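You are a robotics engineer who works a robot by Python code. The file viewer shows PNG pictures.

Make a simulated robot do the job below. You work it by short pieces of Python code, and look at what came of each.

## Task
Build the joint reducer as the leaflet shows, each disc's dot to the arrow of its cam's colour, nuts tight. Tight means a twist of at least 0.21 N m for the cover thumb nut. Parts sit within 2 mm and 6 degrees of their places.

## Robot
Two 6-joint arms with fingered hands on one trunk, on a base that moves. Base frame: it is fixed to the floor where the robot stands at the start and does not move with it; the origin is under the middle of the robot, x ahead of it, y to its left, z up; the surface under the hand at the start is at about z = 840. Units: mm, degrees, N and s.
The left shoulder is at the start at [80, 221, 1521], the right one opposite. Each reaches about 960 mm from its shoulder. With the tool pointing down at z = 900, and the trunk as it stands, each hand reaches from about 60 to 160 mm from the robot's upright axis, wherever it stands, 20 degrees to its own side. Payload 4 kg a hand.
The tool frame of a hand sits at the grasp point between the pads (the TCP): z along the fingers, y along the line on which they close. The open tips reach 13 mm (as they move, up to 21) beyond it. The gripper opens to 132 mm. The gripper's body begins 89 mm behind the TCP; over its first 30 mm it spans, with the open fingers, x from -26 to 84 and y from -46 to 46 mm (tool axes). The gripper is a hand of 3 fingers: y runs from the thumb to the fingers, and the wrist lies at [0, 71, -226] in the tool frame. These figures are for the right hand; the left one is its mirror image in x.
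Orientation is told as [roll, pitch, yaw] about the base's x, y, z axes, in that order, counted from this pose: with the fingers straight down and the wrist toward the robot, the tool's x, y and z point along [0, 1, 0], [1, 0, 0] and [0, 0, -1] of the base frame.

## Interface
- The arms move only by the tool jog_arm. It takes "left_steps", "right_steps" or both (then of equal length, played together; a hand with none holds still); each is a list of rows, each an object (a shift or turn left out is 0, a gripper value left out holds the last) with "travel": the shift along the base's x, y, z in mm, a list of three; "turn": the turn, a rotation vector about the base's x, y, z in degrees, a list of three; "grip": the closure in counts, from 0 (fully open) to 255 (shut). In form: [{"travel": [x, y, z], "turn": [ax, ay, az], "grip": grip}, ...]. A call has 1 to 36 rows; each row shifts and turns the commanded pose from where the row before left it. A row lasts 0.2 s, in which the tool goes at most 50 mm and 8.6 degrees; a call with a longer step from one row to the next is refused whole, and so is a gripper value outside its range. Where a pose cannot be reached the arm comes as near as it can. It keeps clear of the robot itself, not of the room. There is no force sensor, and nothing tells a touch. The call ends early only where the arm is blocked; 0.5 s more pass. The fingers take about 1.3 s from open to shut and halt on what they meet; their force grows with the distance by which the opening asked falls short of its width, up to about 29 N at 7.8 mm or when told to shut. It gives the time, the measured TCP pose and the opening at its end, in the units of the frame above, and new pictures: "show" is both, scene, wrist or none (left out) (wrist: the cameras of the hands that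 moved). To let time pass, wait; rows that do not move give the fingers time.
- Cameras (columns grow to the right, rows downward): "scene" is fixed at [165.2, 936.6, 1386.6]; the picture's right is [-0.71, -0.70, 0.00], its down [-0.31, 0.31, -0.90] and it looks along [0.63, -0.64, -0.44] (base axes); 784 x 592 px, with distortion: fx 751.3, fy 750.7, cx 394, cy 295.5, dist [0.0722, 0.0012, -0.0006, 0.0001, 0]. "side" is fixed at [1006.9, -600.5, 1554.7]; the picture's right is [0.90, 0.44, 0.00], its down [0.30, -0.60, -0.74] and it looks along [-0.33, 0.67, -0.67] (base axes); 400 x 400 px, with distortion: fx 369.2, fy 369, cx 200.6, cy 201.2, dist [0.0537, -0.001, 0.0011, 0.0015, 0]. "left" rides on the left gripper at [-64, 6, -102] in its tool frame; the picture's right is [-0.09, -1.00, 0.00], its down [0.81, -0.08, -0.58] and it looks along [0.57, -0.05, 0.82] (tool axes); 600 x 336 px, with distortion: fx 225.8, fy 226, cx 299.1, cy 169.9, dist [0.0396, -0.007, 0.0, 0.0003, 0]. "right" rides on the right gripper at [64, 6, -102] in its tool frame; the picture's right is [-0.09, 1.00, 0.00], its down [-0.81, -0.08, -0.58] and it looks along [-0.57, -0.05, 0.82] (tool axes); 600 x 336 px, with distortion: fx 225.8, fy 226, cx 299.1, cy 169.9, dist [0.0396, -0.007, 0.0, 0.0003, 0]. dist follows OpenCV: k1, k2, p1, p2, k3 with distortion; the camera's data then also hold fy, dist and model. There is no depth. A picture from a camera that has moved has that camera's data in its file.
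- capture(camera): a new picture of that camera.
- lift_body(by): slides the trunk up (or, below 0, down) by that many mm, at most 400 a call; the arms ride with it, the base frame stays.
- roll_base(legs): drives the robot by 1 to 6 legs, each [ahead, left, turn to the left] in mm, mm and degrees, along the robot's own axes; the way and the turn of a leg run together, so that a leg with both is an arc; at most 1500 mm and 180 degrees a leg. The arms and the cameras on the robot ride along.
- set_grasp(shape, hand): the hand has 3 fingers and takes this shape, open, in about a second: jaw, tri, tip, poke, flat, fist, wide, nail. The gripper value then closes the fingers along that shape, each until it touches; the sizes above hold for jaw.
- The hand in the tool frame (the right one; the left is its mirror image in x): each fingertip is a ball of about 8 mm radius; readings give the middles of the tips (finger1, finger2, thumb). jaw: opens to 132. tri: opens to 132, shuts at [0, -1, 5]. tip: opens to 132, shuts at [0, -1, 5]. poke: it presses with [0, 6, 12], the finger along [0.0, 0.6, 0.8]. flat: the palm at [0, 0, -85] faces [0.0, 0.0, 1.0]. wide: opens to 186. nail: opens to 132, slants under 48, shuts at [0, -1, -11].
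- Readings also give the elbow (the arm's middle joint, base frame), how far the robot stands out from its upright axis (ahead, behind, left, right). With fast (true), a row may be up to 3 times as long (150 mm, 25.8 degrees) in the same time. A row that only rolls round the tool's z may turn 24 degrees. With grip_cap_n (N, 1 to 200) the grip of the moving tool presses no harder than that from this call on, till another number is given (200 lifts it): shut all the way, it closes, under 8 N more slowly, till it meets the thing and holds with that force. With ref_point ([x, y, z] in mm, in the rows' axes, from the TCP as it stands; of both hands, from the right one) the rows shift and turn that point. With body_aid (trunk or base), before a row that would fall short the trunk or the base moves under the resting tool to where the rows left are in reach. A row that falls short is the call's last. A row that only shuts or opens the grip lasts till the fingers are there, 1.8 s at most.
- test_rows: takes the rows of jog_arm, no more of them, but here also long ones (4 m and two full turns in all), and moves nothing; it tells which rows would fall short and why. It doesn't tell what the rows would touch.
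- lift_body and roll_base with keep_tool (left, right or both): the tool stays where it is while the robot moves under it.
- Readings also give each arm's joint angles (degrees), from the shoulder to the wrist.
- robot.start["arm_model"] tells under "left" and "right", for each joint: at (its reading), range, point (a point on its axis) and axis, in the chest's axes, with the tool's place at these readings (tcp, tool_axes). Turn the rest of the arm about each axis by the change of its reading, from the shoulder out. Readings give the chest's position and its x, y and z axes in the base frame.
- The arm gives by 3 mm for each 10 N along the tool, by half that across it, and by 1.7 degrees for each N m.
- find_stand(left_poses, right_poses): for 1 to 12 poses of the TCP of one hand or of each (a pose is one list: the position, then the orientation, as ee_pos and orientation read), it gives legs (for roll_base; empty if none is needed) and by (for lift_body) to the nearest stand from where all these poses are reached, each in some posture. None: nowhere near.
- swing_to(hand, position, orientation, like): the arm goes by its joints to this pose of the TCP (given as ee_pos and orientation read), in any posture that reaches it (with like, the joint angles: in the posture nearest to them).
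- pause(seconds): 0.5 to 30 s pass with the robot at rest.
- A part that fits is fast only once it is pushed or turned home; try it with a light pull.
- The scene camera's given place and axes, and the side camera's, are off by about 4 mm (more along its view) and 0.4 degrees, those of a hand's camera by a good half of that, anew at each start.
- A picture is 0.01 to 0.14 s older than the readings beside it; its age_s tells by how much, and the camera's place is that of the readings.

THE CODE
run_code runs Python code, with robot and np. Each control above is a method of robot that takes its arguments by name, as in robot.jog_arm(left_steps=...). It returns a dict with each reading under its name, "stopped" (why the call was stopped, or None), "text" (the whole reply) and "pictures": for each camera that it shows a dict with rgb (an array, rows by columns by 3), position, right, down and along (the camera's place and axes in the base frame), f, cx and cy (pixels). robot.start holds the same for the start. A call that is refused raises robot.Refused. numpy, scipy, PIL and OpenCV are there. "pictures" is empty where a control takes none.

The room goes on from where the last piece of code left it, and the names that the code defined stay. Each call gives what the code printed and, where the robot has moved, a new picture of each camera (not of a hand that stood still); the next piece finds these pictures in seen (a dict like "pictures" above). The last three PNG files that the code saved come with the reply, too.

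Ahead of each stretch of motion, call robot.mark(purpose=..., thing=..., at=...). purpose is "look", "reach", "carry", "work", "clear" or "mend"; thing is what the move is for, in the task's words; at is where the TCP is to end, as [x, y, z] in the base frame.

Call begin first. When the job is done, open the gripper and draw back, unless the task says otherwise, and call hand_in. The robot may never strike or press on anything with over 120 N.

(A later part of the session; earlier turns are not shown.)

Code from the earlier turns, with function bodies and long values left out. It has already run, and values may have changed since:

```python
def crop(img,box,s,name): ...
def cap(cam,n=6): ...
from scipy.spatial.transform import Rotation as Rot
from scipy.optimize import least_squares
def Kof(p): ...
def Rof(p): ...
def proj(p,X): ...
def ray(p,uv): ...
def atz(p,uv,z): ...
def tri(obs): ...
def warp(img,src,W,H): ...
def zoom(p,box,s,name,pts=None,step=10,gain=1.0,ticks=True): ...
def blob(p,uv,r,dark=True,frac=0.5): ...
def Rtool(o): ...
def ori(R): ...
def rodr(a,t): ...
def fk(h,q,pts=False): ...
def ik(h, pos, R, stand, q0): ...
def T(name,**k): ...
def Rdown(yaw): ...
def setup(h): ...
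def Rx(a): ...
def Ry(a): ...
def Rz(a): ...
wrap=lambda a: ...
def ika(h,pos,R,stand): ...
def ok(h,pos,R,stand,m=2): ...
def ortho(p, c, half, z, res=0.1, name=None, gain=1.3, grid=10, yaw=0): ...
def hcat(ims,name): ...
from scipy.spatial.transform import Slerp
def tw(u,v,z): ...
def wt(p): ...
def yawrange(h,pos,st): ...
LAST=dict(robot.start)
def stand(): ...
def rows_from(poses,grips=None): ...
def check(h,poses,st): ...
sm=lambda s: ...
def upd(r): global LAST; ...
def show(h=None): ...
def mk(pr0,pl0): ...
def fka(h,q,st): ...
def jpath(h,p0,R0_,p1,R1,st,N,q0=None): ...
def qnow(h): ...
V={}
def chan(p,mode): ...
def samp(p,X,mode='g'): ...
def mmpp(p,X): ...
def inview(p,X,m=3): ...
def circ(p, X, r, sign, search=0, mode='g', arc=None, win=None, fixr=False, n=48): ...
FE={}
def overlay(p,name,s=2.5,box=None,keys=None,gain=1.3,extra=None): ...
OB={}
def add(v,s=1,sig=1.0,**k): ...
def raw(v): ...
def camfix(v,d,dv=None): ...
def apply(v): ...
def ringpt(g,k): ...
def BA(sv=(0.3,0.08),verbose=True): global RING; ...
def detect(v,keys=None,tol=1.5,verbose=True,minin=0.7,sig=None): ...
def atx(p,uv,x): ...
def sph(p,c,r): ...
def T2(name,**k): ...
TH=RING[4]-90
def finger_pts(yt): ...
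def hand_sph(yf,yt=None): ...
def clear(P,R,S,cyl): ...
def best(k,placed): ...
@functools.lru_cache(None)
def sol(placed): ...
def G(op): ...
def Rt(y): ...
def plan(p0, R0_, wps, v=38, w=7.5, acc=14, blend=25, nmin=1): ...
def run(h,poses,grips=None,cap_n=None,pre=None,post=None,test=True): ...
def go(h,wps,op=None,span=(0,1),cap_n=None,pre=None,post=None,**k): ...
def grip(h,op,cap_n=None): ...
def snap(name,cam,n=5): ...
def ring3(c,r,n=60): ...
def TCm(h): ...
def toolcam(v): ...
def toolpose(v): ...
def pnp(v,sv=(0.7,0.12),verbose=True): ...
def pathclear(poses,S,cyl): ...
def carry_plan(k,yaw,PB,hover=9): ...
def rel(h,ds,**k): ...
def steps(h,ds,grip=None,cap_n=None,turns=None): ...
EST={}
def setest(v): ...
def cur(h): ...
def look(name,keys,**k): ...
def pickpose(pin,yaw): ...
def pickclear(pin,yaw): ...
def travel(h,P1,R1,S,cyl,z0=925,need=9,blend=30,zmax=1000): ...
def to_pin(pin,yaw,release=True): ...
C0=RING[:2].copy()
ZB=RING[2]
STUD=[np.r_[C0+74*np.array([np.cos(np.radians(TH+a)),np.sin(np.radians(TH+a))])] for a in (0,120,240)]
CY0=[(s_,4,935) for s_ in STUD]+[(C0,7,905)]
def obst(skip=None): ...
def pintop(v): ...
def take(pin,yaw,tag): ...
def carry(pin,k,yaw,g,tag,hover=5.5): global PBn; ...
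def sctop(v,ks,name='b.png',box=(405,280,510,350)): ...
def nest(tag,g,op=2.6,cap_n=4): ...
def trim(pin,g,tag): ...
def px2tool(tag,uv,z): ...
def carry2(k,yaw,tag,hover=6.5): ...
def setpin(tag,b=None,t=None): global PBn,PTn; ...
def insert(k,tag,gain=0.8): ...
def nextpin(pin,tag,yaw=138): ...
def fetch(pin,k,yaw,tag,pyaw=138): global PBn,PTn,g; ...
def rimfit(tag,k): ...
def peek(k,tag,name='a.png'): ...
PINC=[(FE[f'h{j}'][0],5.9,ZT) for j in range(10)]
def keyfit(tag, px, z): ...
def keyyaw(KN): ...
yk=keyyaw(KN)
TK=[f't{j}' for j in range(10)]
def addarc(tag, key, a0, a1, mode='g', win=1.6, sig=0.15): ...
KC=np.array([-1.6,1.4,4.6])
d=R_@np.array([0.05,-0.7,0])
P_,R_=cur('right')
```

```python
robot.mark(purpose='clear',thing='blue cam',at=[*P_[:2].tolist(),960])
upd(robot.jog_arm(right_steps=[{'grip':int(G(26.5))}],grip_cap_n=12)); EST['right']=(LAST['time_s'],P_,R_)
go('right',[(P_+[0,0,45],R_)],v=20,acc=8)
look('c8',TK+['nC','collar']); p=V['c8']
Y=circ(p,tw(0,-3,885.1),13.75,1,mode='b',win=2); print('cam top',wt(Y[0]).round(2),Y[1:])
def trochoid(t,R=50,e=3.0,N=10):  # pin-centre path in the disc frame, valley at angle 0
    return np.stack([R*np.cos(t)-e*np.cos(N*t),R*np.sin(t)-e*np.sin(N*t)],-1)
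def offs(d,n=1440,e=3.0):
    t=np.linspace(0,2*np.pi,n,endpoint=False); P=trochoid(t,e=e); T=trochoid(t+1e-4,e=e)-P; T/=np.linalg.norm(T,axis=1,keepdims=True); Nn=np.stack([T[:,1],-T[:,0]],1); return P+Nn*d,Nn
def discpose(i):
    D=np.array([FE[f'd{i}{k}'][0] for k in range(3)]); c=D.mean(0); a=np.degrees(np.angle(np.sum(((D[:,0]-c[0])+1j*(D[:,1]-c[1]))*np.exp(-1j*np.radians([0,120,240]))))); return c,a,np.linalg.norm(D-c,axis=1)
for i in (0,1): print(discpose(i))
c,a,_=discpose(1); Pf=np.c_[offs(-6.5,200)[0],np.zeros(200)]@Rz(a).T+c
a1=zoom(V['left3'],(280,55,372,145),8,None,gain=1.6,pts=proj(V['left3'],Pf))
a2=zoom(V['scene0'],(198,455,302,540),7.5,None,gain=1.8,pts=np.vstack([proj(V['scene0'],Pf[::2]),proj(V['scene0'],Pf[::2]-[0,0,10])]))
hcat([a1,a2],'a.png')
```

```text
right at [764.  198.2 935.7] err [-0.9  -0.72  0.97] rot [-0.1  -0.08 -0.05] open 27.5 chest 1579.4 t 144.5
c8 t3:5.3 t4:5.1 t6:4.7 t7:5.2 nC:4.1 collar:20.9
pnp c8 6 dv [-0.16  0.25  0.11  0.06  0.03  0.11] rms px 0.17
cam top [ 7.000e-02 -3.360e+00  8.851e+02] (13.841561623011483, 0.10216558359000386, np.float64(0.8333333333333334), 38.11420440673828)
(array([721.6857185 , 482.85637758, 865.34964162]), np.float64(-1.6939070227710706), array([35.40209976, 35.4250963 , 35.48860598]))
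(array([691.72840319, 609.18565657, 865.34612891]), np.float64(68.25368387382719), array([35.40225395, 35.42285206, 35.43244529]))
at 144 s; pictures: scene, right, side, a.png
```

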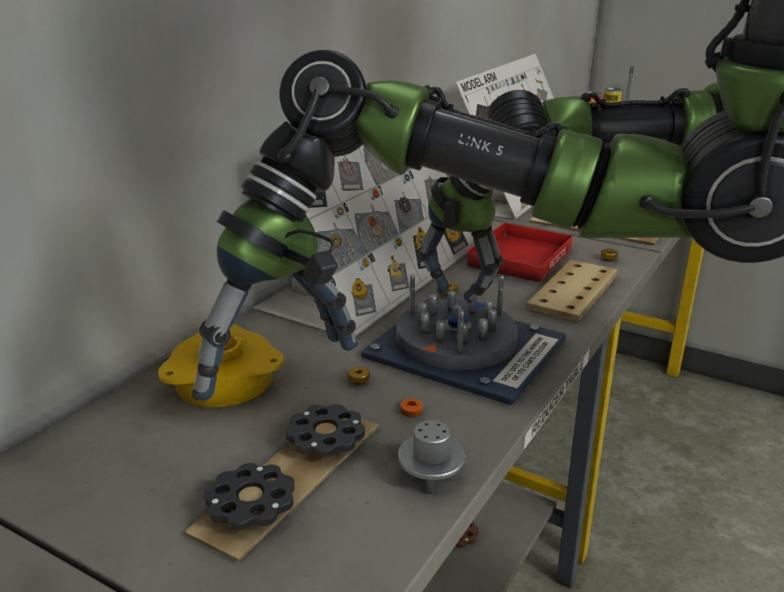

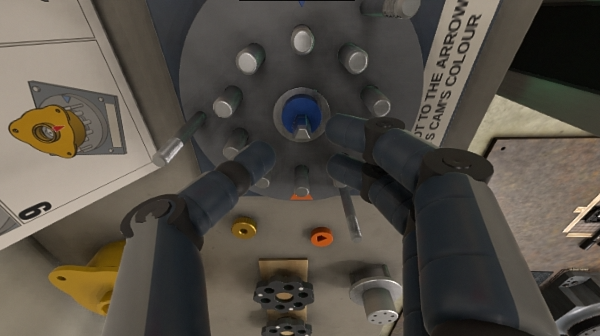

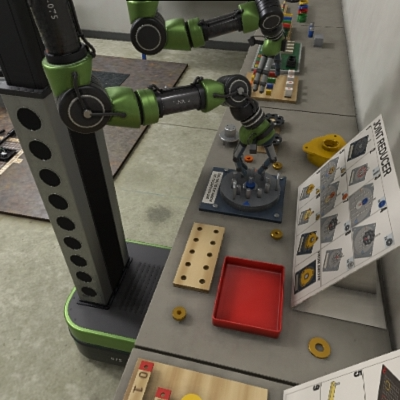

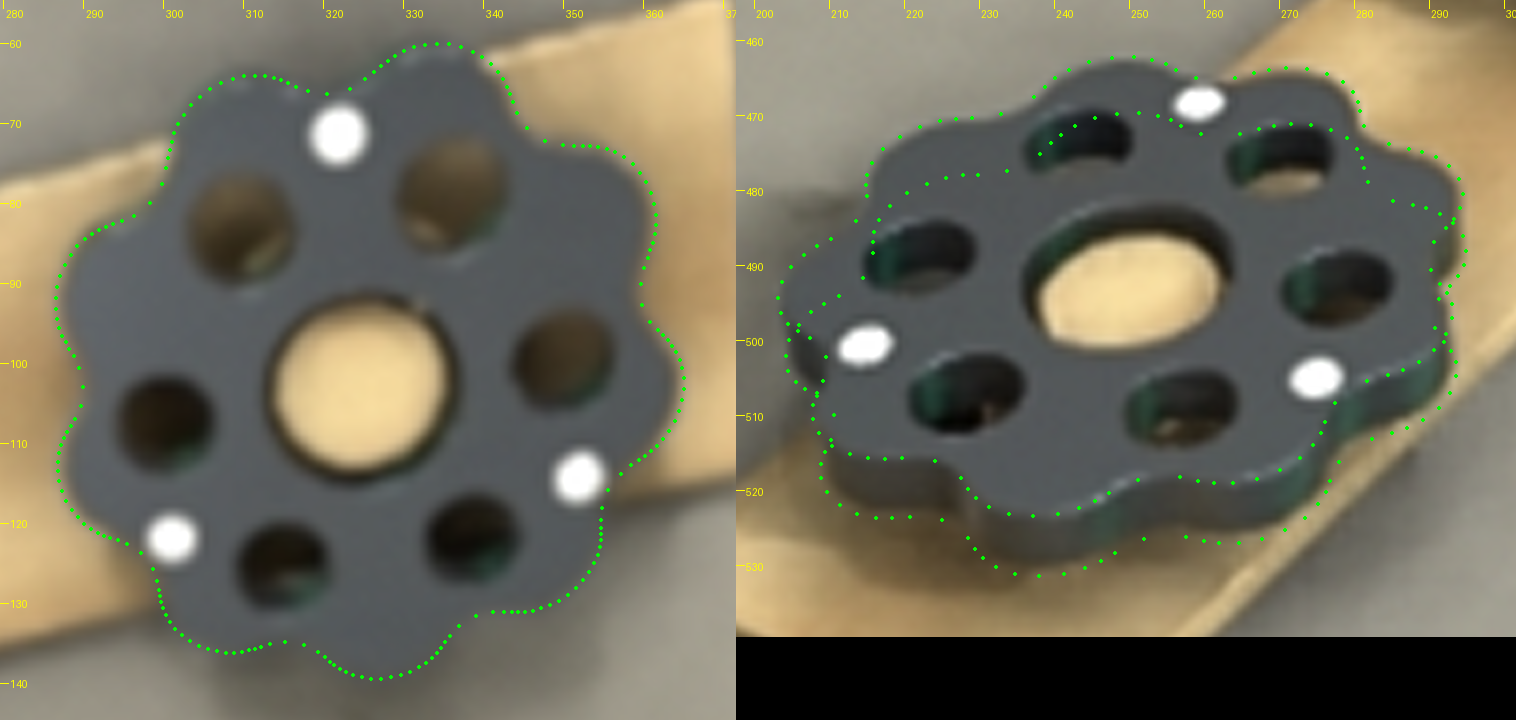

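```python
PINS_D=trochoid(np.radians(36*np.arange(10)))
def contact(curve,Nn,ex,ey,x,sg):
    a=curve@ex-x; b=curve@ey*sg; i=np.nonzero((a*np.roll(a,-1)<=0)&(b>0))[0]; i=i[np.argmax(b[i])]
    return curve[i],np.degrees(np.arctan2(Nn[i]@ex,Nn[i]@ey*sg))
CF,NF=offs(-6.5+7.2,2880); CTh,_=offs(-6.5+7.8,2880)
def dgrasp(phi,s):
    ey=np.array([np.cos(np.radians(phi)),np.sin(np.radians(phi))]); ex=np.array([-ey[1],ey[0]])
    f1,a1=contact(CF,NF,ex,ey,s+12.1,1); f2,a2=contact(CF,NF,ex,ey,s-12.1,1); t,a3=contact(CTh,NF,ex,ey,s,-1)
    d=[np.linalg.norm(PINS_D-q,axis=1).min()-5.8-r for q,r in((f1,7.2),(f2,7.2),(t,7.8))]
    return d,(a1,a2,a3),(f1@ey,f2@ey,t@ey),ex,ey
def studclear(phi,s,studs):
    d,a,y,ex,ey=dgrasp(phi,s); best=99
    for sa in studs:
        S=74*np.array([np.cos(np.radians(sa)),np.sin(np.radians(sa))])-[3,0]
        for x,yy,sg in((s+12,y[0],1),(s-12,y[1],1),(s,y[2],-1)):
            for ey_,r in((5,8),(9,10),(7,12)): best=min(best,np.linalg.norm(S-(ex*x+ey*(yy+sg*ey_)))-r-4)
    return best
res=[]
for phi in range(-180,180,2):
    for s in np.arange(-14,14.1,1):
        d,a,y,ex,ey=dgrasp(phi,s)
        if min(d)>-1.5 and max(abs(np.array(a)))<42: res.append((phi,s,min(d),np.round(a).tolist(),np.round(y,1).tolist(),studclear(phi,s,(90,210,330))))
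import collections
byp=collections.defaultdict(list)
for r in res: byp[r[0]].append(r)
for phi in sorted(byp):
    r=max(byp[phi],key=lambda r:r[2]-0.02*abs(r[3][2]))
    if r[5]>1: print(phi,'table yaw',wrap(phi+270),'s',r[1],'pin gap',round(r[2],2),'normals',r[3],'y',r[4],'stud',round(r[5],1))
```

```text
-156 table yaw 114 s 9.0 pin gap -0.67 normals [38.0, -16.0, 20.0] y [48.5, 47.6, -53.1] stud 7.7
-154 table yaw 116 s 8.0 pin gap -0.79 normals [38.0, -34.0, 13.0] y [48.7, 47.8, -53.6] stud 7.1
-152 table yaw 118 s 6.0 pin gap -0.41 normals [35.0, -31.0, 4.0] y [49.5, 47.4, -53.9] stud 7.3
-150 table yaw 120 s 4.0 pin gap -0.95 normals [32.0, -21.0, -6.0] y [50.3, 47.0, -53.7] stud 7.5
-136 table yaw 134 s -8.0 pin gap 0.1 normals [20.0, 2.0, 5.0] y [52.5, 43.5, -52.9] stud 7.5
-134 table yaw 136 s -9.0 pin gap 0.34 normals [21.0, -14.0, -1.0] y [52.3, 42.8, -53.3] stud 7.5
-132 table yaw 138 s -11.0 pin gap 0.7 normals [18.0, -2.0, -11.0] y [52.4, 42.0, -53.2] stud 7.5
-130 table yaw 140 s -12.0 pin gap -1.23 normals [19.0, -14.0, -18.0] y [52.1, 41.2, -52.9] stud 7.5
-120 table yaw 150 s 8.0 pin gap -0.98 normals [25.0, 25.0, 25.0] y [49.8, 49.9, -52.5] stud 20.6
-118 table yaw 152 s 6.0 pin gap -1.08 normals [22.0, 23.0, 15.0] y [50.6, 49.8, -53.7] stud 20.6
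-116 table yaw 154 s 4.0 pin gap -1.25 normals [20.0, 20.0, 5.0] y [51.2, 49.6, -54.1] stud 20.6
-114 table yaw 156 s 3.0 pin gap -1.23 normals [21.0, 20.0, -2.0] y [51.5, 49.1, -54.1] stud 20.2
-64 table yaw -154 s -10.0 pin gap -0.42 normals [-1.0, -5.0, 13.0] y [53.6, 47.0, -50.8] stud 20.7
-62 table yaw -152 s -12.0 pin gap -0.21 normals [-3.0, -8.0, 4.0] y [53.6, 46.1, -51.7] stud 20.6
-10 table yaw -100 s 8.0 pin gap -0.85 normals [8.0, 6.0, 35.0] y [48.9, 53.1, -47.8] stud 6.8
-8 table yaw -98 s 7.0 pin gap -0.21 normals [8.0, 6.0, 39.0] y [49.4, 52.8, -49.8] stud 7.9
-6 table yaw -96 s 7.0 pin gap -1.47 normals [11.0, 10.0, 35.0] y [49.8, 52.4, -50.8] stud 9.9
8 table yaw -82 s -7.0 pin gap -0.05 normals [-7.0, -9.0, -39.0] y [52.8, 49.4, -49.8] stud 9.1
10 table yaw -80 s -8.0 pin gap -0.69 normals [-6.0, -8.0, -36.0] y [53.1, 48.8, -47.8] stud 8.4
26 table yaw -64 s 10.0 pin gap -0.86 normals [8.0, 4.0, -17.0] y [47.6, 53.5, -50.0] stud 7.9
28 table yaw -62 s 9.0 pin gap -0.22 normals [8.0, 5.0, -22.0] y [48.2, 53.3, -48.7] stud 7.3
30 table yaw -60 s 8.0 pin gap -1.01 normals [8.0, 6.0, 35.0] y [48.9, 53.1, -47.8] stud 6.8
44 table yaw -46 s -5.0 pin gap -0.28 normals [-8.0, -9.0, -22.0] y [52.2, 50.4, -52.8] stud 12.7
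46 table yaw -44 s -7.0 pin gap -0.38 normals [-11.0, -12.0, -34.0] y [52.3, 49.8, -50.9] stud 17.3
62 table yaw -28 s 12.0 pin gap -0.26 normals [7.0, 3.0, -3.0] y [46.1, 53.7, -51.7] stud 1.2
64 table yaw -26 s 10.0 pin gap -0.57 normals [4.0, 1.0, -13.0] y [47.0, 53.6, -50.8] stud 1.3
130 table yaw 40 s 12.0 pin gap -1.39 normals [15.0, -20.0, 18.0] y [41.2, 52.1, -52.8] stud 19.9
132 table yaw 42 s 11.0 pin gap 0.75 normals [3.0, -19.0, 11.0] y [42.0, 52.4, -53.2] stud 16.7
134 table yaw 44 s 9.0 pin gap 0.32 normals [15.0, -21.0, 2.0] y [42.8, 52.3, -53.3] stud 12.6
136 table yaw 46 s 8.0 pin gap 0.25 normals [-1.0, -21.0, -5.0] y [43.5, 52.4, -52.9] stud 9.7
154 table yaw 64 s -8.0 pin gap -0.85 normals [35.0, -39.0, -13.0] y [47.9, 48.6, -53.6] stud 1.9
156 table yaw 66 s -9.0 pin gap -0.51 normals [17.0, -38.0, -19.0] y [47.6, 48.4, -53.1] stud 4.9
at 144 s; pictures: none, as the robot has not moved
```

```python
def run2(PL,PR,gl=None,gr=None):
    rl=rows_from(PL,gl); rr=rows_from(PR,gr); n=max(len(rl),len(rr)); z={'travel':[0,0,0]}
    rl+= [dict(z) for _ in range(n-len(rl))]; rr+=[dict(z) for _ in range(n-len(rr))]
    t=robot.test_rows(left_steps=rl,right_steps=rr)['text']
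    if not t.startswith('every row'): print(t); raise RuntimeError('reach')
    upd(robot.jog_arm(left_steps=rl,right_steps=rr))
    if LAST['stopped']: print('STOPPED',LAST['text'])
    for h,PP in(('left',PL),('right',PR)): print(h,cur(h)[0],'err',(cur(h)[0]-PP[-1][0]).round(1),LAST[h+'_orientation'],LAST[h+'_opening'],LAST['chest position'][2])
def gramp(n,o0,o1,a=0.,b=1.): return [None if i/(n-1)<=a else G(o0+(o1-o0)*min(1,(i/(n-1)-a)/(b-a))) for i in range(n)]
PHI,SOFF=-62.5,-11.5; d_,a_,y_,_,_=dgrasp(PHI,SOFF); print(d_,a_,y_)
DC=np.array([-SOFF,-0.5-((y_[0]+y_[1])/2+y_[2])/2,3.0]); print('disc top centre in tool',DC)
c,a,_=discpose(1); yaw=wrap(a+240+PHI); print('yaw',yaw)
Rd=Rdown(yaw); Pd=c-Rd@DC
PL=plan(*cur('left'),[(Pd+[0,0,70],Rd),(Pd+[0,0,32],Rd)],v=30)
P_,R_=cur('right'); Pk=tw(55,-345,965)
PR=plan(P_,R_,[(np.r_[P_[:2],975],R_),(np.r_[Pk[:2],975],Rt(140)),(Pk,None)],blend=35)
print(check('left',PL,stand()),check('right',PR,stand()),pathclear(PR,hand_sph(23),obst()).min())
robot.mark(purpose='reach',thing='disc',at=Pd.tolist())
run2(PL,PR,gramp(len(PL),132,104))
DK1=['d10','d11','d12']; look('d1',DK1+['d00','d01','d02','c0','c1','c2','nC'],cam='left',tol=3)
snap('s1','right',4)
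overlay(V['d1'],'a.png',2.5,keys=DK1+['d00','d01','d02','c0','c1','c2','nC'])
```

```text
[np.float64(-0.20660715285165132), np.float64(-0.1093954990199979), np.float64(0.9472900307362027)] (np.float64(-2.9519952402694374), np.float64(-7.201178904788265), np.float64(5.773845431517075)) (np.float64(53.641595736452324), np.float64(46.32560662139088), np.float64(-51.55353440527272))
disc top centre in tool [11.5         0.28496661  3.        ]
yaw -114.24631612617281
........ .............. 24.33462378641905
left [680.9 614.3 901.1] err [-0.5  0.1  0.8] [-0.1, 0.1, -114.1] 103.6 1579.4
right [ 896.4 -122.2  967.4] err [-0.2  0.5  2.4] [0.1, 0.2, 153.8] 27.6 1579.4
d1 d10:3.3 d11:3.3 d12:3.2 d00:3.4 d01:3.3 c1:4.0 c2:4.1
pnp d1 7 dv [ 0.26 -0.62 -0.55 -0.04 -0.    0.09] rms px 0.1
at 148 s; pictures: scene, right, left, side, a.png
```

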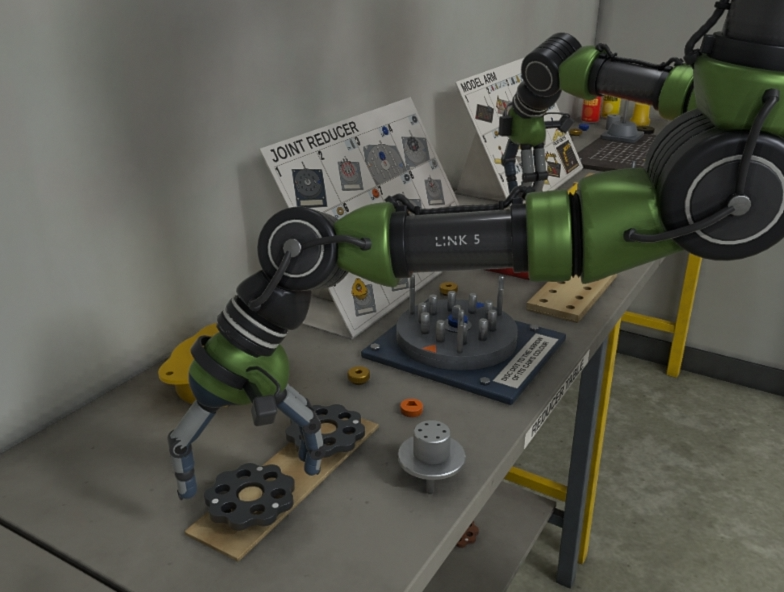

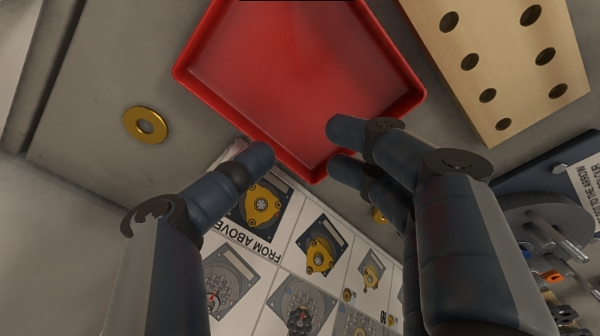

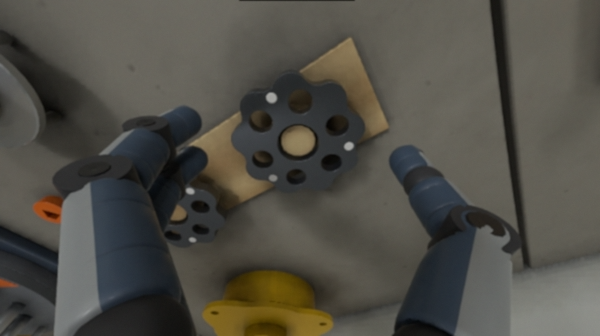

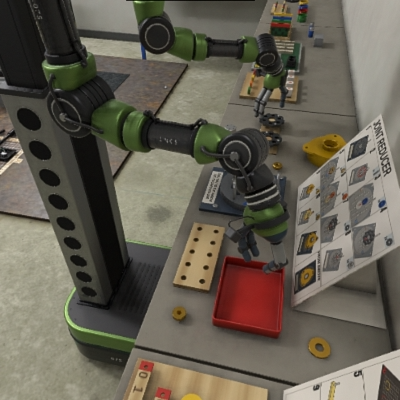

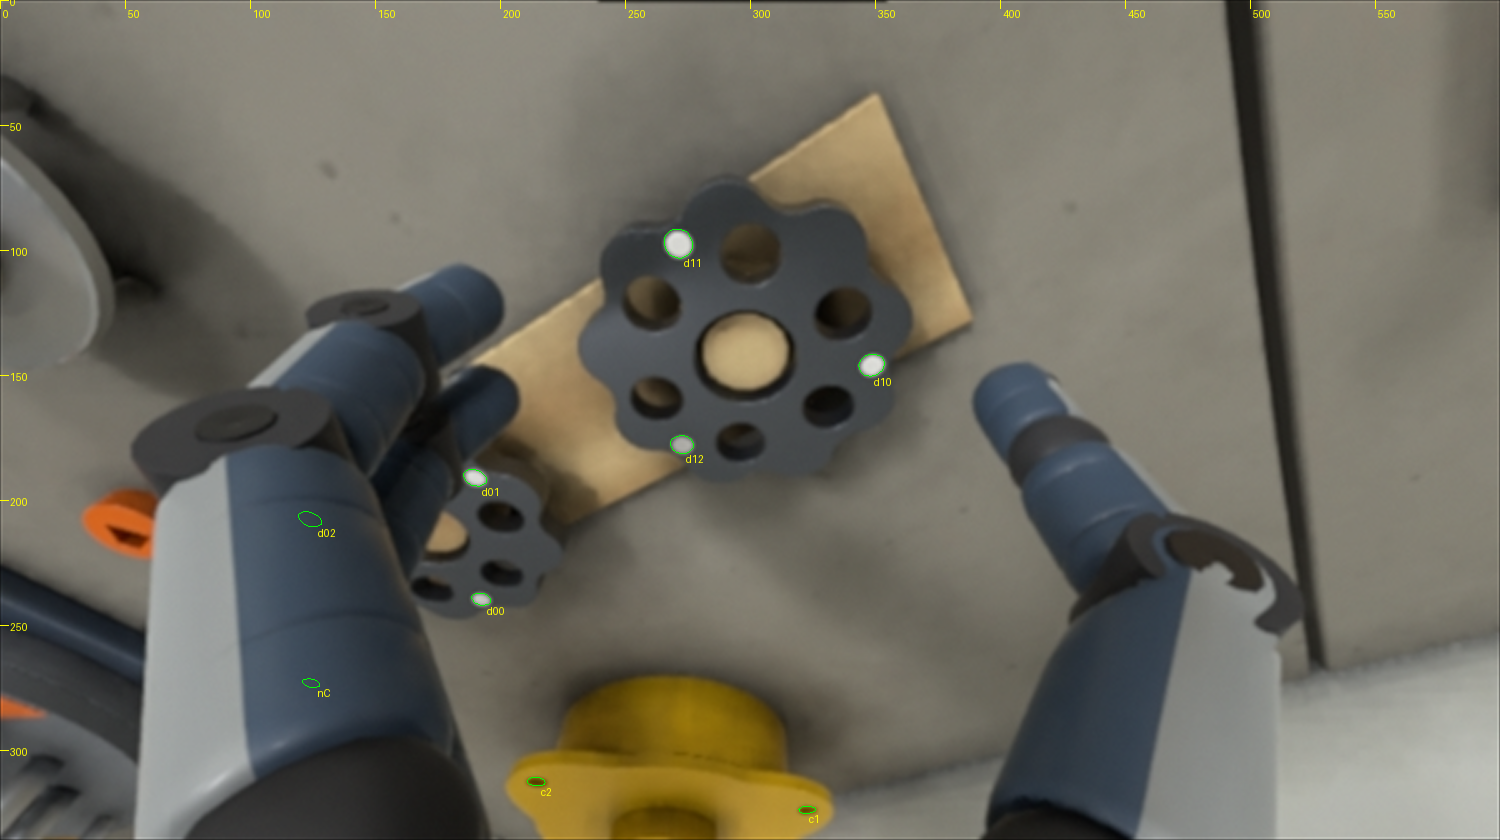

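```python
go('left',[(Pd+[0,0,14],Rd),(Pd+[0,0,-0.3],Rd)],v=14,acc=8)
look('d2',DK1+['d00','d01','c1','c2'],cam='left'); P_,R_=cur('left'); print('disc in tool',(R_.T@(c-P_)).round(2),DC.round(2),ori(R_).round(2))
e=R_.T@(c-P_)-DC
if np.linalg.norm(e[:2])<1.2 and abs(e[2])<1.5:
    grip('left',0,cap_n=14); snap('d3','left',4)
    hcat([zoom(V[v],(170,70,430,230),3,None,gain=1.6,step=20) for v in('d2','d3')],'a.png')
```

```text
left at [683.  614.8 866.1] err [ 1.64  0.63 -1.95] rot [-0.45 -0.02  0.05] open 103.6 chest 1579.4 t 148.9
d2 d10:3.3 d11:3.3 d12:3.3
pnp d2 3 dv [-0.5  -0.27 -0.28 -0.    0.02 -0.04] rms px 0.04
disc in tool [9.9  0.7  1.49] [11.5   0.28  3.  ] [ 1.1000e-01 -2.7000e-01 -1.1418e+02]
at 149 s; pictures: scene, left, side
```

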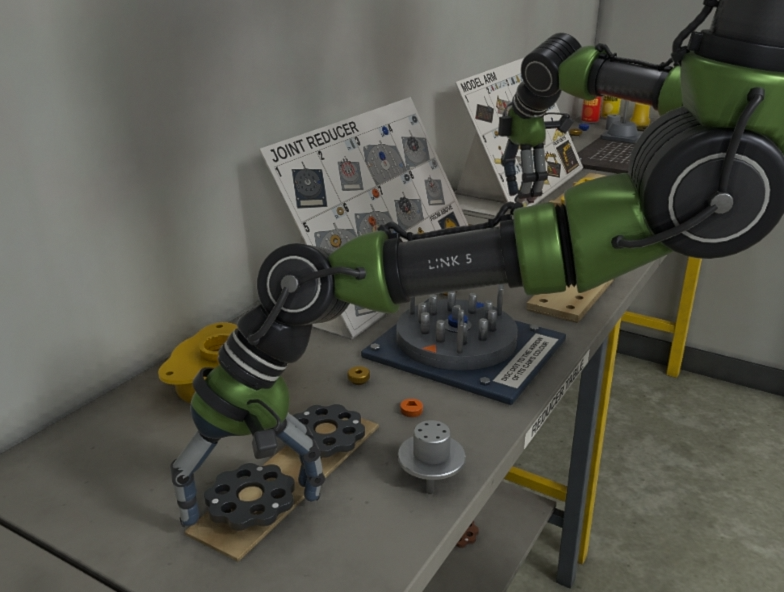

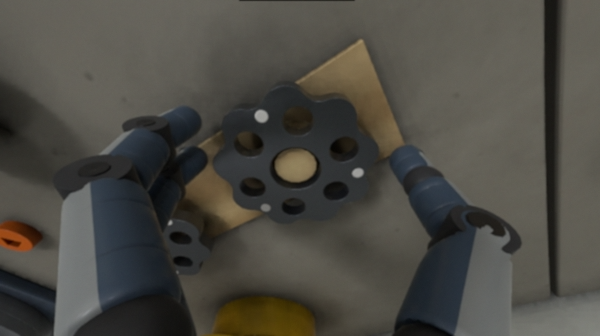

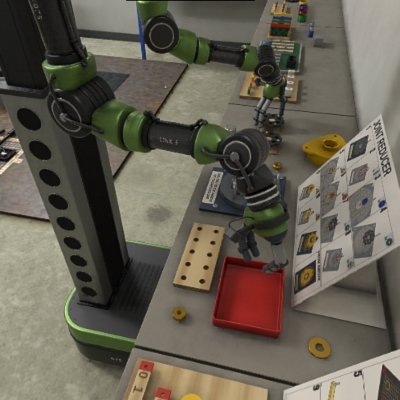

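```python
steps('left',[R_@(e*np.array([0.7,0.7,0.45]))])
look('d2',DK1+['d00','d01','c1','c2'],cam='left'); P_,R_=cur('left'); print('disc in tool',(R_.T@(c-P_)).round(2),DC.round(2))
e=R_.T@(c-P_)-DC
if np.linalg.norm(e[:2])<1.3 and abs(e[2])<1.5:
    grip('left',0,cap_n=14); snap('d3','left',4)
    hcat([zoom(V[v],(170,70,430,230),3,None,gain=1.6,step=20) for v in('d2','d3')],'a.png')
```

```text
moved [-1.  -0.4  0.9] asked [-1.1  0.2  0.7] at [682.  613.5 867.7] open 103.6 
d2 d10:3.3 d11:3.3 d12:3.2
pnp d2 3 dv [-0.3   0.57  0.17  0.02  0.    0.05] rms px 0.04
disc in tool [11.62  0.13  2.41] [11.5   0.28  3.  ]
left opening 83.7 [[-12.2, 46.0, 5.3], [11.9, 54.0, 4.8], [-0.4, -51.2, 4.6]] [681.9, 613.2, 867.8] None
at 151 s; pictures: scene, left, side, a.png
```

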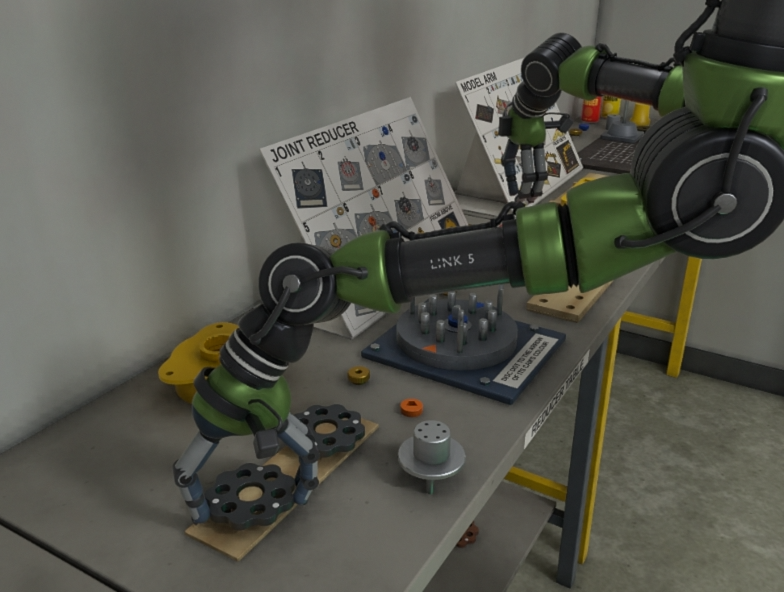

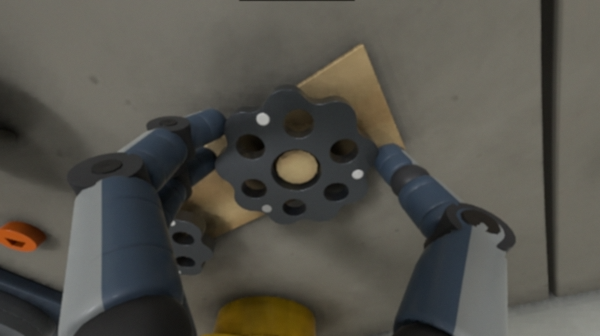

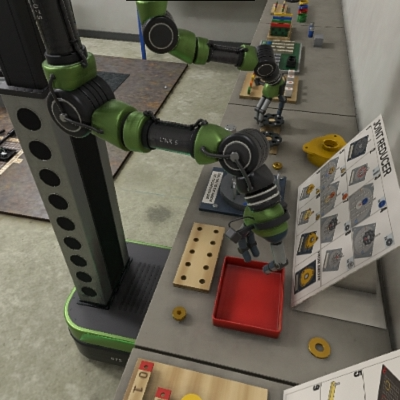

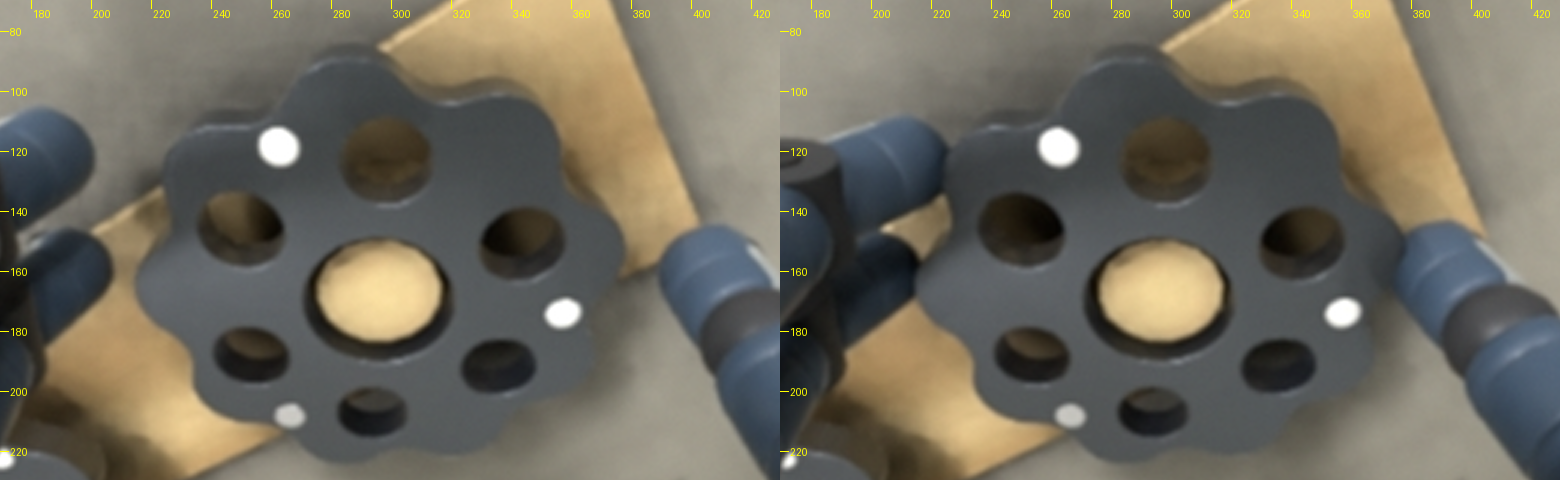

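```python
DOTS=np.array([[35.42*np.cos(a),35.42*np.sin(a),0] for a in np.radians([0,120,240])])
def dischand(tag,c0,ang0):
    # disc frame: x to the working dot, z up.  returns centre and rotation in the tool frame
    t=toolcam(tag); Rd0=Rz(ang0)@np.diag([1,-1,-1.]); U=[];M=[]
    for q in DOTS:
        X=c0+Rd0@q; Y,r,rms,inl,con=circ(t,X,3.3,1,search=4,win=1.3)
        if inl>.7 and con>15: U.append(proj(t,Y)[0]); M.append(q)
    U=np.array(U);M=np.array(M)
    mk=lambda v:(v[:3],Rot.from_rotvec(v[3:],degrees=True).as_matrix()@Rd0)
    f=lambda v:np.r_[((proj(t,mk(v)[0]+M@mk(v)[1].T)-U)/0.12).ravel(),v[3:5]/0.7,(v[2]-c0[2])/0.7]
    o=least_squares(f,np.r_[c0,0,0,0]); print('dots',len(U),'disc in tool',o.x.round(2),'res',np.abs(o.fun[:-3]*.12).max().round(2)); return mk(o.x)
DCn,DRn=dischand('d3',np.array([11.6,0.1,2.4]),90+PHI)
def discgoal(dotdir,ztop,level=True):
    Rw=Rz(TH+dotdir); cw=np.r_[C0+3.1*Rw[:2,0],ztop]; R=Rw@DRn.T
    if not level: R=Rdown(ori(R)[2])
    return cw-R@DCn,R,cw,Rw
Ph,R,_,_=discgoal(270,917,False); print(Ph,ori(R))
P_,R_=cur('left')
PL=plan(P_,R_,[(P_+[0,0,30],R_),(np.r_[P_[:2],968],R_),(np.r_[Ph[:2],968],R),(Ph,R)],blend=25,acc=10,v=36)
print(check('left',PL,stand()),[np.round(p[2]) for p,_ in PL])
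robot.mark(purpose='carry',thing='disc',at=(Ph-[0,0,34]).tolist())
run('left',PL)
look('d4',TK+['nB','collar'],cam='left'); DCn,DRn=dischand('d4',DCn,90+PHI)
overlay(V['d4'],'a.png',3.5,(90,20,510,290),keys=TK+['nB'],gain=1.6,extra=[('',np.r_[s_,935],3.5) for s_ in STUD]+[('',np.r_[C0,ZB],86)]+[('',FE[f'b{k}'][0],6.5) for k in range(4)])
```

```text
dots 3 disc in tool [ 1.174e+01  1.000e-01  2.590e+00  1.100e-01 -1.800e-01  1.000e-02] res 0.01
[756.22836195 206.0385177  919.58744076] [   0.            0.         -139.09733533]
.................... [np.float64(868.0), np.float64(874.0), np.float64(891.0), np.float64(916.0), np.float64(951.0), np.float64(968.0), np.float64(968.0), np.float64(968.0), np.float64(968.0), np.float64(968.0), np.float64(968.0), np.float64(968.0), np.float64(968.0), np.float64(968.0), np.float64(968.0), np.float64(968.0), np.float64(965.0), np.float64(942.0), np.float64(926.0), np.float64(920.0)]
left at [755.7 207.9 918. ] err [-0.53  1.86 -1.59] rot [ 0.69 -0.33  0.1 ] open 79.7 chest 1579.7 t 156.0
d4 nB:4.1
pnp d4 1 dv [ 0.22  0.44 -0.21  0.06 -0.    0.06] rms px 0.08
dots 3 disc in tool [12.07  0.2   4.62  0.76 -6.58 -2.29] res 0.2
at 156 s; pictures: scene, left, side, a.png
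```

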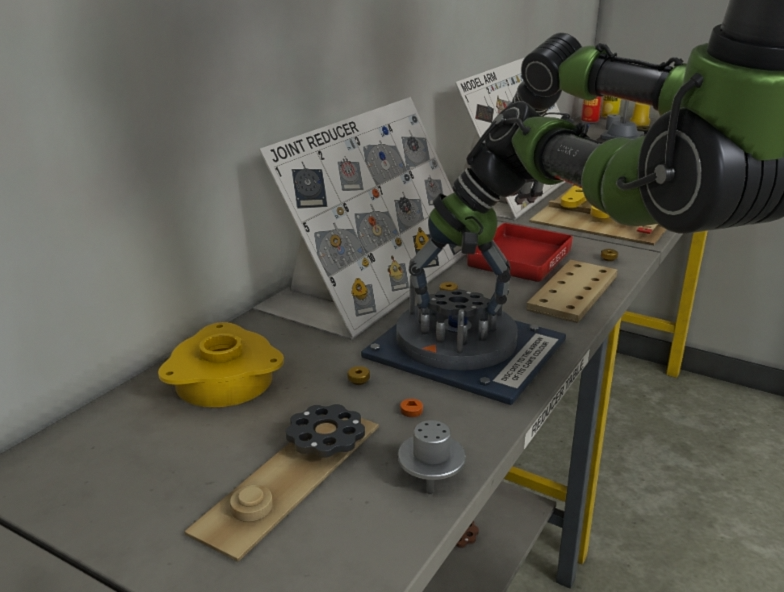

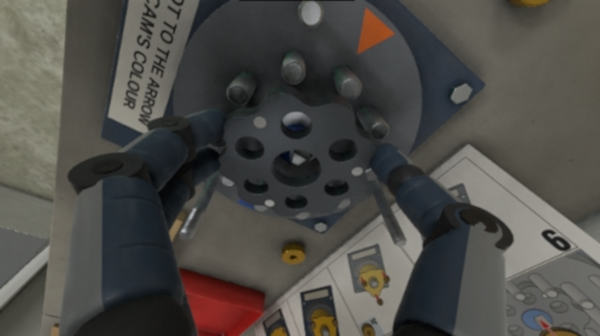

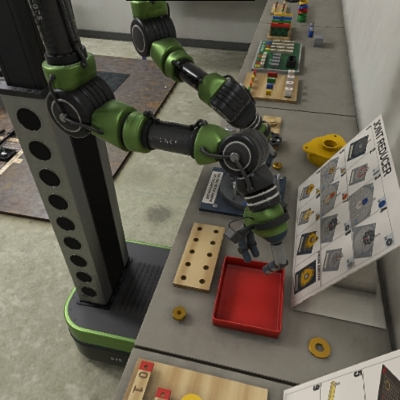

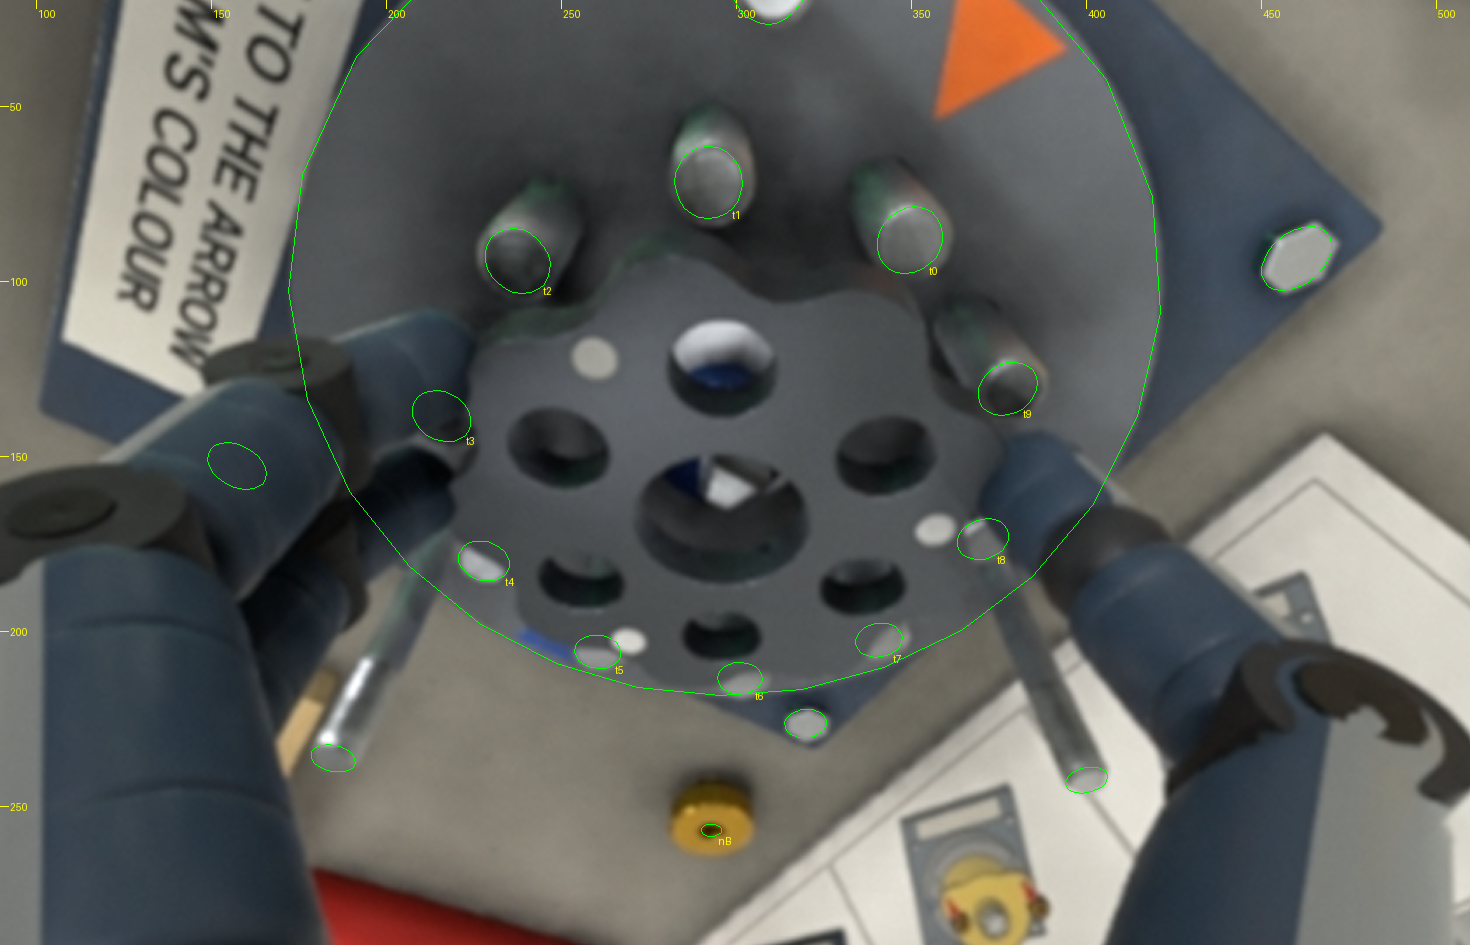

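```python
show('left')
HOL=np.array([[29.5*np.cos(a),29.5*np.sin(a),0] for a in np.radians(30+60*np.arange(6))])
def framecam(t,c,Rd):
    q=dict(t); q['position']=Rd.T@(t['position']-c)
    for k in('right','down','along'): q[k]=Rd.T@t[k]
    return q
def dischand(tag,c0,Rd0,pri=(20,5),verbose=True):
    t=toolcam(tag); c,Rd=np.array(c0,float),Rd0
    for it in range(2):
        q=framecam(t,c,Rd); U=[];M=[];W=[]
        for X in DOTS:
            Y,r,rms,inl,con=circ(q,X,3.3,1,search=4 if it==0 else 0,win=1.3)
            if inl>.7 and con>15: U.append(proj(q,Y)[0]); M.append(X); W.append(0.12)
        U=np.array(U);M=np.array(M);W=np.array(W)[:,None]
        mk=lambda v:(v[:3],Rot.from_rotvec(v[3:],degrees=True).as_matrix()@Rd0)
        f=lambda v:np.r_[((proj(t,mk(v)[0]+M@mk(v)[1].T)-U)/W).ravel(),v[3:5]/pri[0],(v[2]-c0[2])/pri[1]]
        o=least_squares(f,np.r_[c0,0,0,0]); c,Rd=mk(o.x)
    sd_=np.sqrt(np.diag(np.linalg.inv(o.jac.T@o.jac))); up=Rd[:,2]
    if verbose: print('dots',len(U),'centre',c.round(2),'tilt',np.degrees([up[0],up[1]]).round(2),'dot dir',np.degrees(np.arctan2(Rd[1,0],Rd[0,0])).round(2),'sd',sd_.round(2))
    return c,Rd
DCn,DRn=dischand('d4',DCn,DRn)
PROF=np.c_[offs(-6.5,216)[0],np.zeros(216)]
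def discpts(c,Rd,holes=True): return c+np.vstack([PROF]+([ring3(h_,7.7,24) for h_ in HOL]+[ring3([0,0,0],14.3,40)] if holes else []))@Rd.T
zoom(V['d4'],(200,70,400,230),6,'a.png',gain=2.2,step=20,pts=proj(toolcam('d4'),discpts(DCn,DRn)))
snap('sc21','scene',6); P_,R_=cur('left'); zoom(V['sc21'],(400,260,515,350),10,'b.png',gain=2,pts=proj(V['sc21'],discpts(P_+R_@DCn,R_@DRn,False)[::2]))
```

```text
left [755.7, 207.9, 918.0] [-0.3, 0.7, -139.0] open 79.7 [[-12.2, 46.0, 5.3], [12.0, 52.1, 5.1], [0.0, -47.9, 4.0]] [-40.6, 0.3, 0.0, 86.1, -39.2, -73.2, -104.8]
t 156.0 stop None base [336.0, 94.4, 13.6] chest [338.3, 96.2, 1579.7]
dots 3 centre [11.98  0.19  4.51] tilt [7.01 0.54] dot dir 25.42 sd [0.13 0.04 0.2  0.22 0.19 0.09]
at 156 s; pictures: a.png, b.png
```

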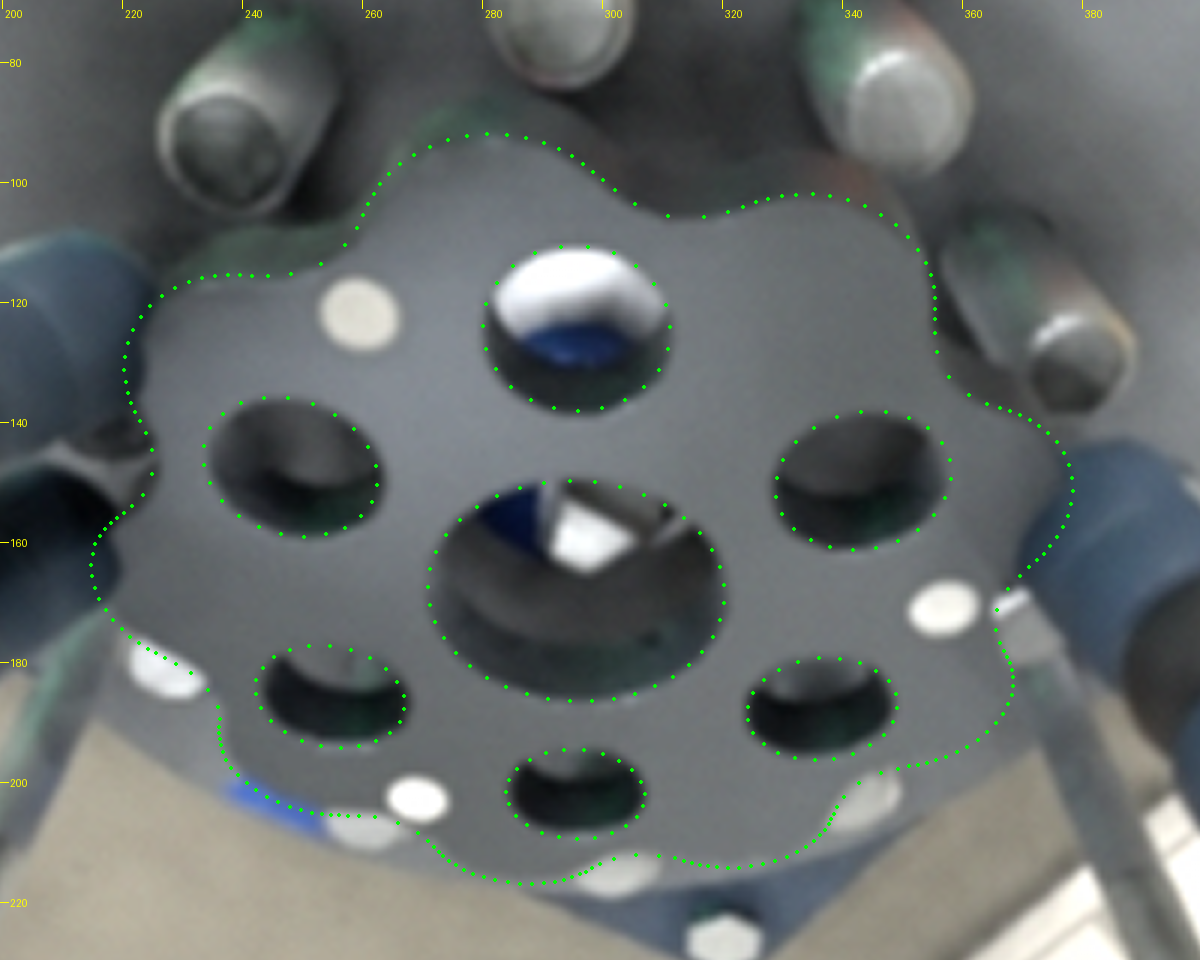

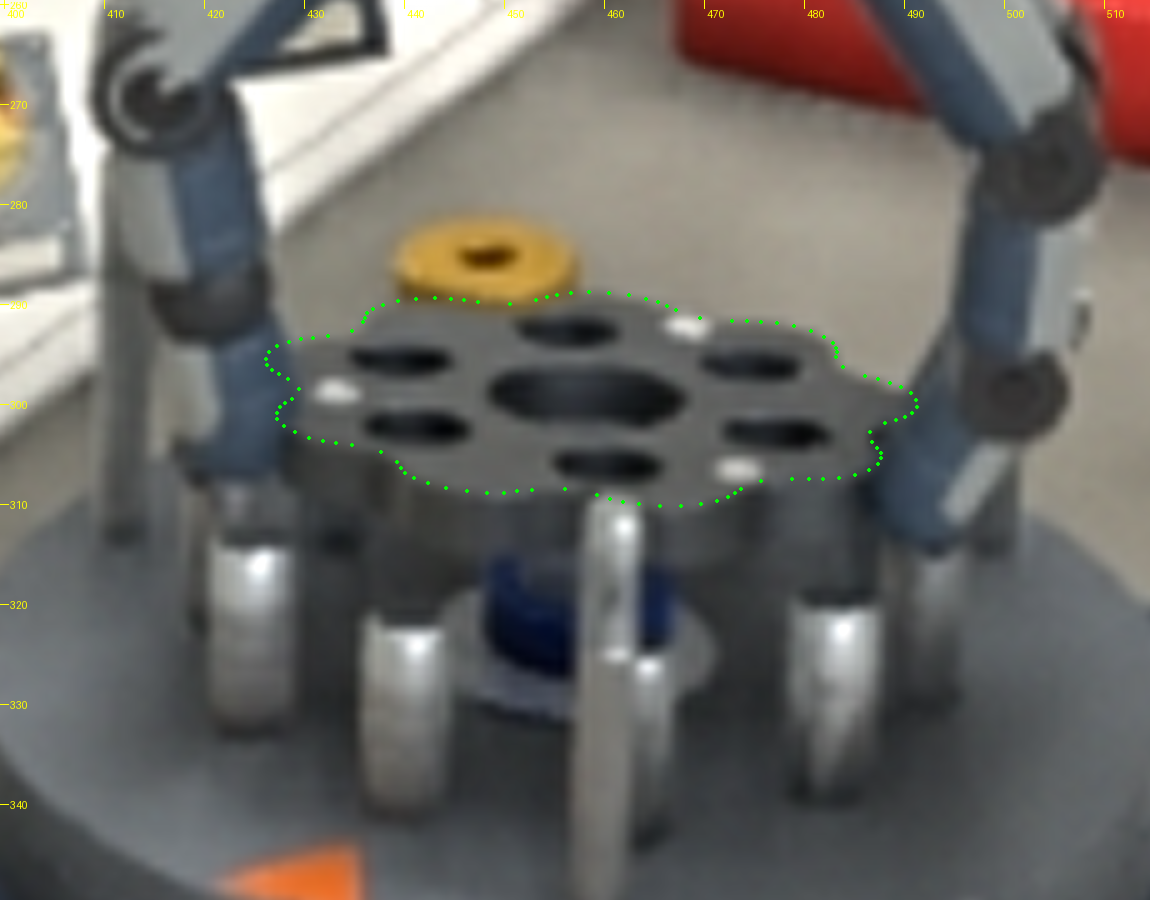

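```python
def tipsph(tips):
    S=[]
    for (x,y,z),r in zip(tips,(7.2,7.2,7.8)):
        F=finger_pts(abs(y))
        for t in np.linspace(0,0.6,7): S.append([x,y+np.sign(y)*(F[5,0]-F[0,0])*t,z+(F[5,1]-5)*t,r+0.8*t])
        S.append([x,np.sign(y)*F[5,0],F[5,1],9.5])
    return np.array(S)
TIPS=np.array([[-12.1,46,5.2],[12.1,52.1,5.2],[0,-47.9,4]])
for lev in (1,0.5):
  for ztop in (905,898,892,888,883.2):
    Pg_,Rg,cw,Rw=discgoal(270,ztop,True)
    if lev!=1:
        Rg=Slerp([0,1],Rot.from_matrix([Rdown(ori(Rg)[2]),Rg]))(lev).as_matrix(); Pg_=cw-Rg@DCn
    S=tipsph(TIPS); print(lev,ztop,[round(clear(Pg_,Rg,S[8*i:8*i+8],PINC),1) for i in range(3)],'studs',round(clear(Pg_,Rg,hand_sph(50,48),CY0[:3]),1),ok('left',Pg_,Rg,stand()),ori(Rg).round(1))
print([ (j,(Rg.T@(np.r_[FE[f'h{j}'][0][:2],883]-Pg_)).round(1)) for j in (2,3,4,8,9)])
```

```text
1 905 [np.float64(1.8), np.float64(-2.0), np.float64(1.6)] studs 28.5 True [   7.    -0.5 -141.4]
1 898 [np.float64(1.8), np.float64(-3.4), np.float64(1.0)] studs 28.5 True [   7.    -0.5 -141.4]
1 892 [np.float64(1.8), np.float64(-3.8), np.float64(0.4)] studs 28.5 True [   7.    -0.5 -141.4]
1 888 [np.float64(1.8), np.float64(-4.1), np.float64(0.3)] studs 28.5 True [   7.    -0.5 -141.4]
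1 883.2 [np.float64(1.8), np.float64(-4.1), np.float64(-0.4)] studs 28.5 True [   7.    -0.5 -141.4]
0.5 905 [np.float64(2.0), np.float64(-2.2), np.float64(1.8)] studs 27.2 True [   3.5   -0.3 -141.4]
0.5 898 [np.float64(1.9), np.float64(-3.2), np.float64(1.2)] studs 27.2 True [   3.5   -0.3 -141.4]
0.5 892 [np.float64(1.9), np.float64(-3.3), np.float64(1.1)] studs 27.2 True [   3.5   -0.3 -141.4]
0.5 888 [np.float64(1.9), np.float64(-3.4), np.float64(1.0)] studs 27.2 True [   3.5   -0.3 -141.4]
0.5 883.2 [np.float64(1.7), np.float64(-3.4), np.float64(0.9)] studs 27.2 True [   3.5   -0.3 -141.4]
[(2, array([-25. ,  35.2,   2.6])), (3, array([ 2.8, 48.4,  4.4])), (4, array([33.1, 42.6,  6.2])), (8, array([ 15.5, -50.6,   4.7])), (9, array([-14.8, -44.9,   2.9]))]
at 156 s; pictures: none, as the robot has not moved
```

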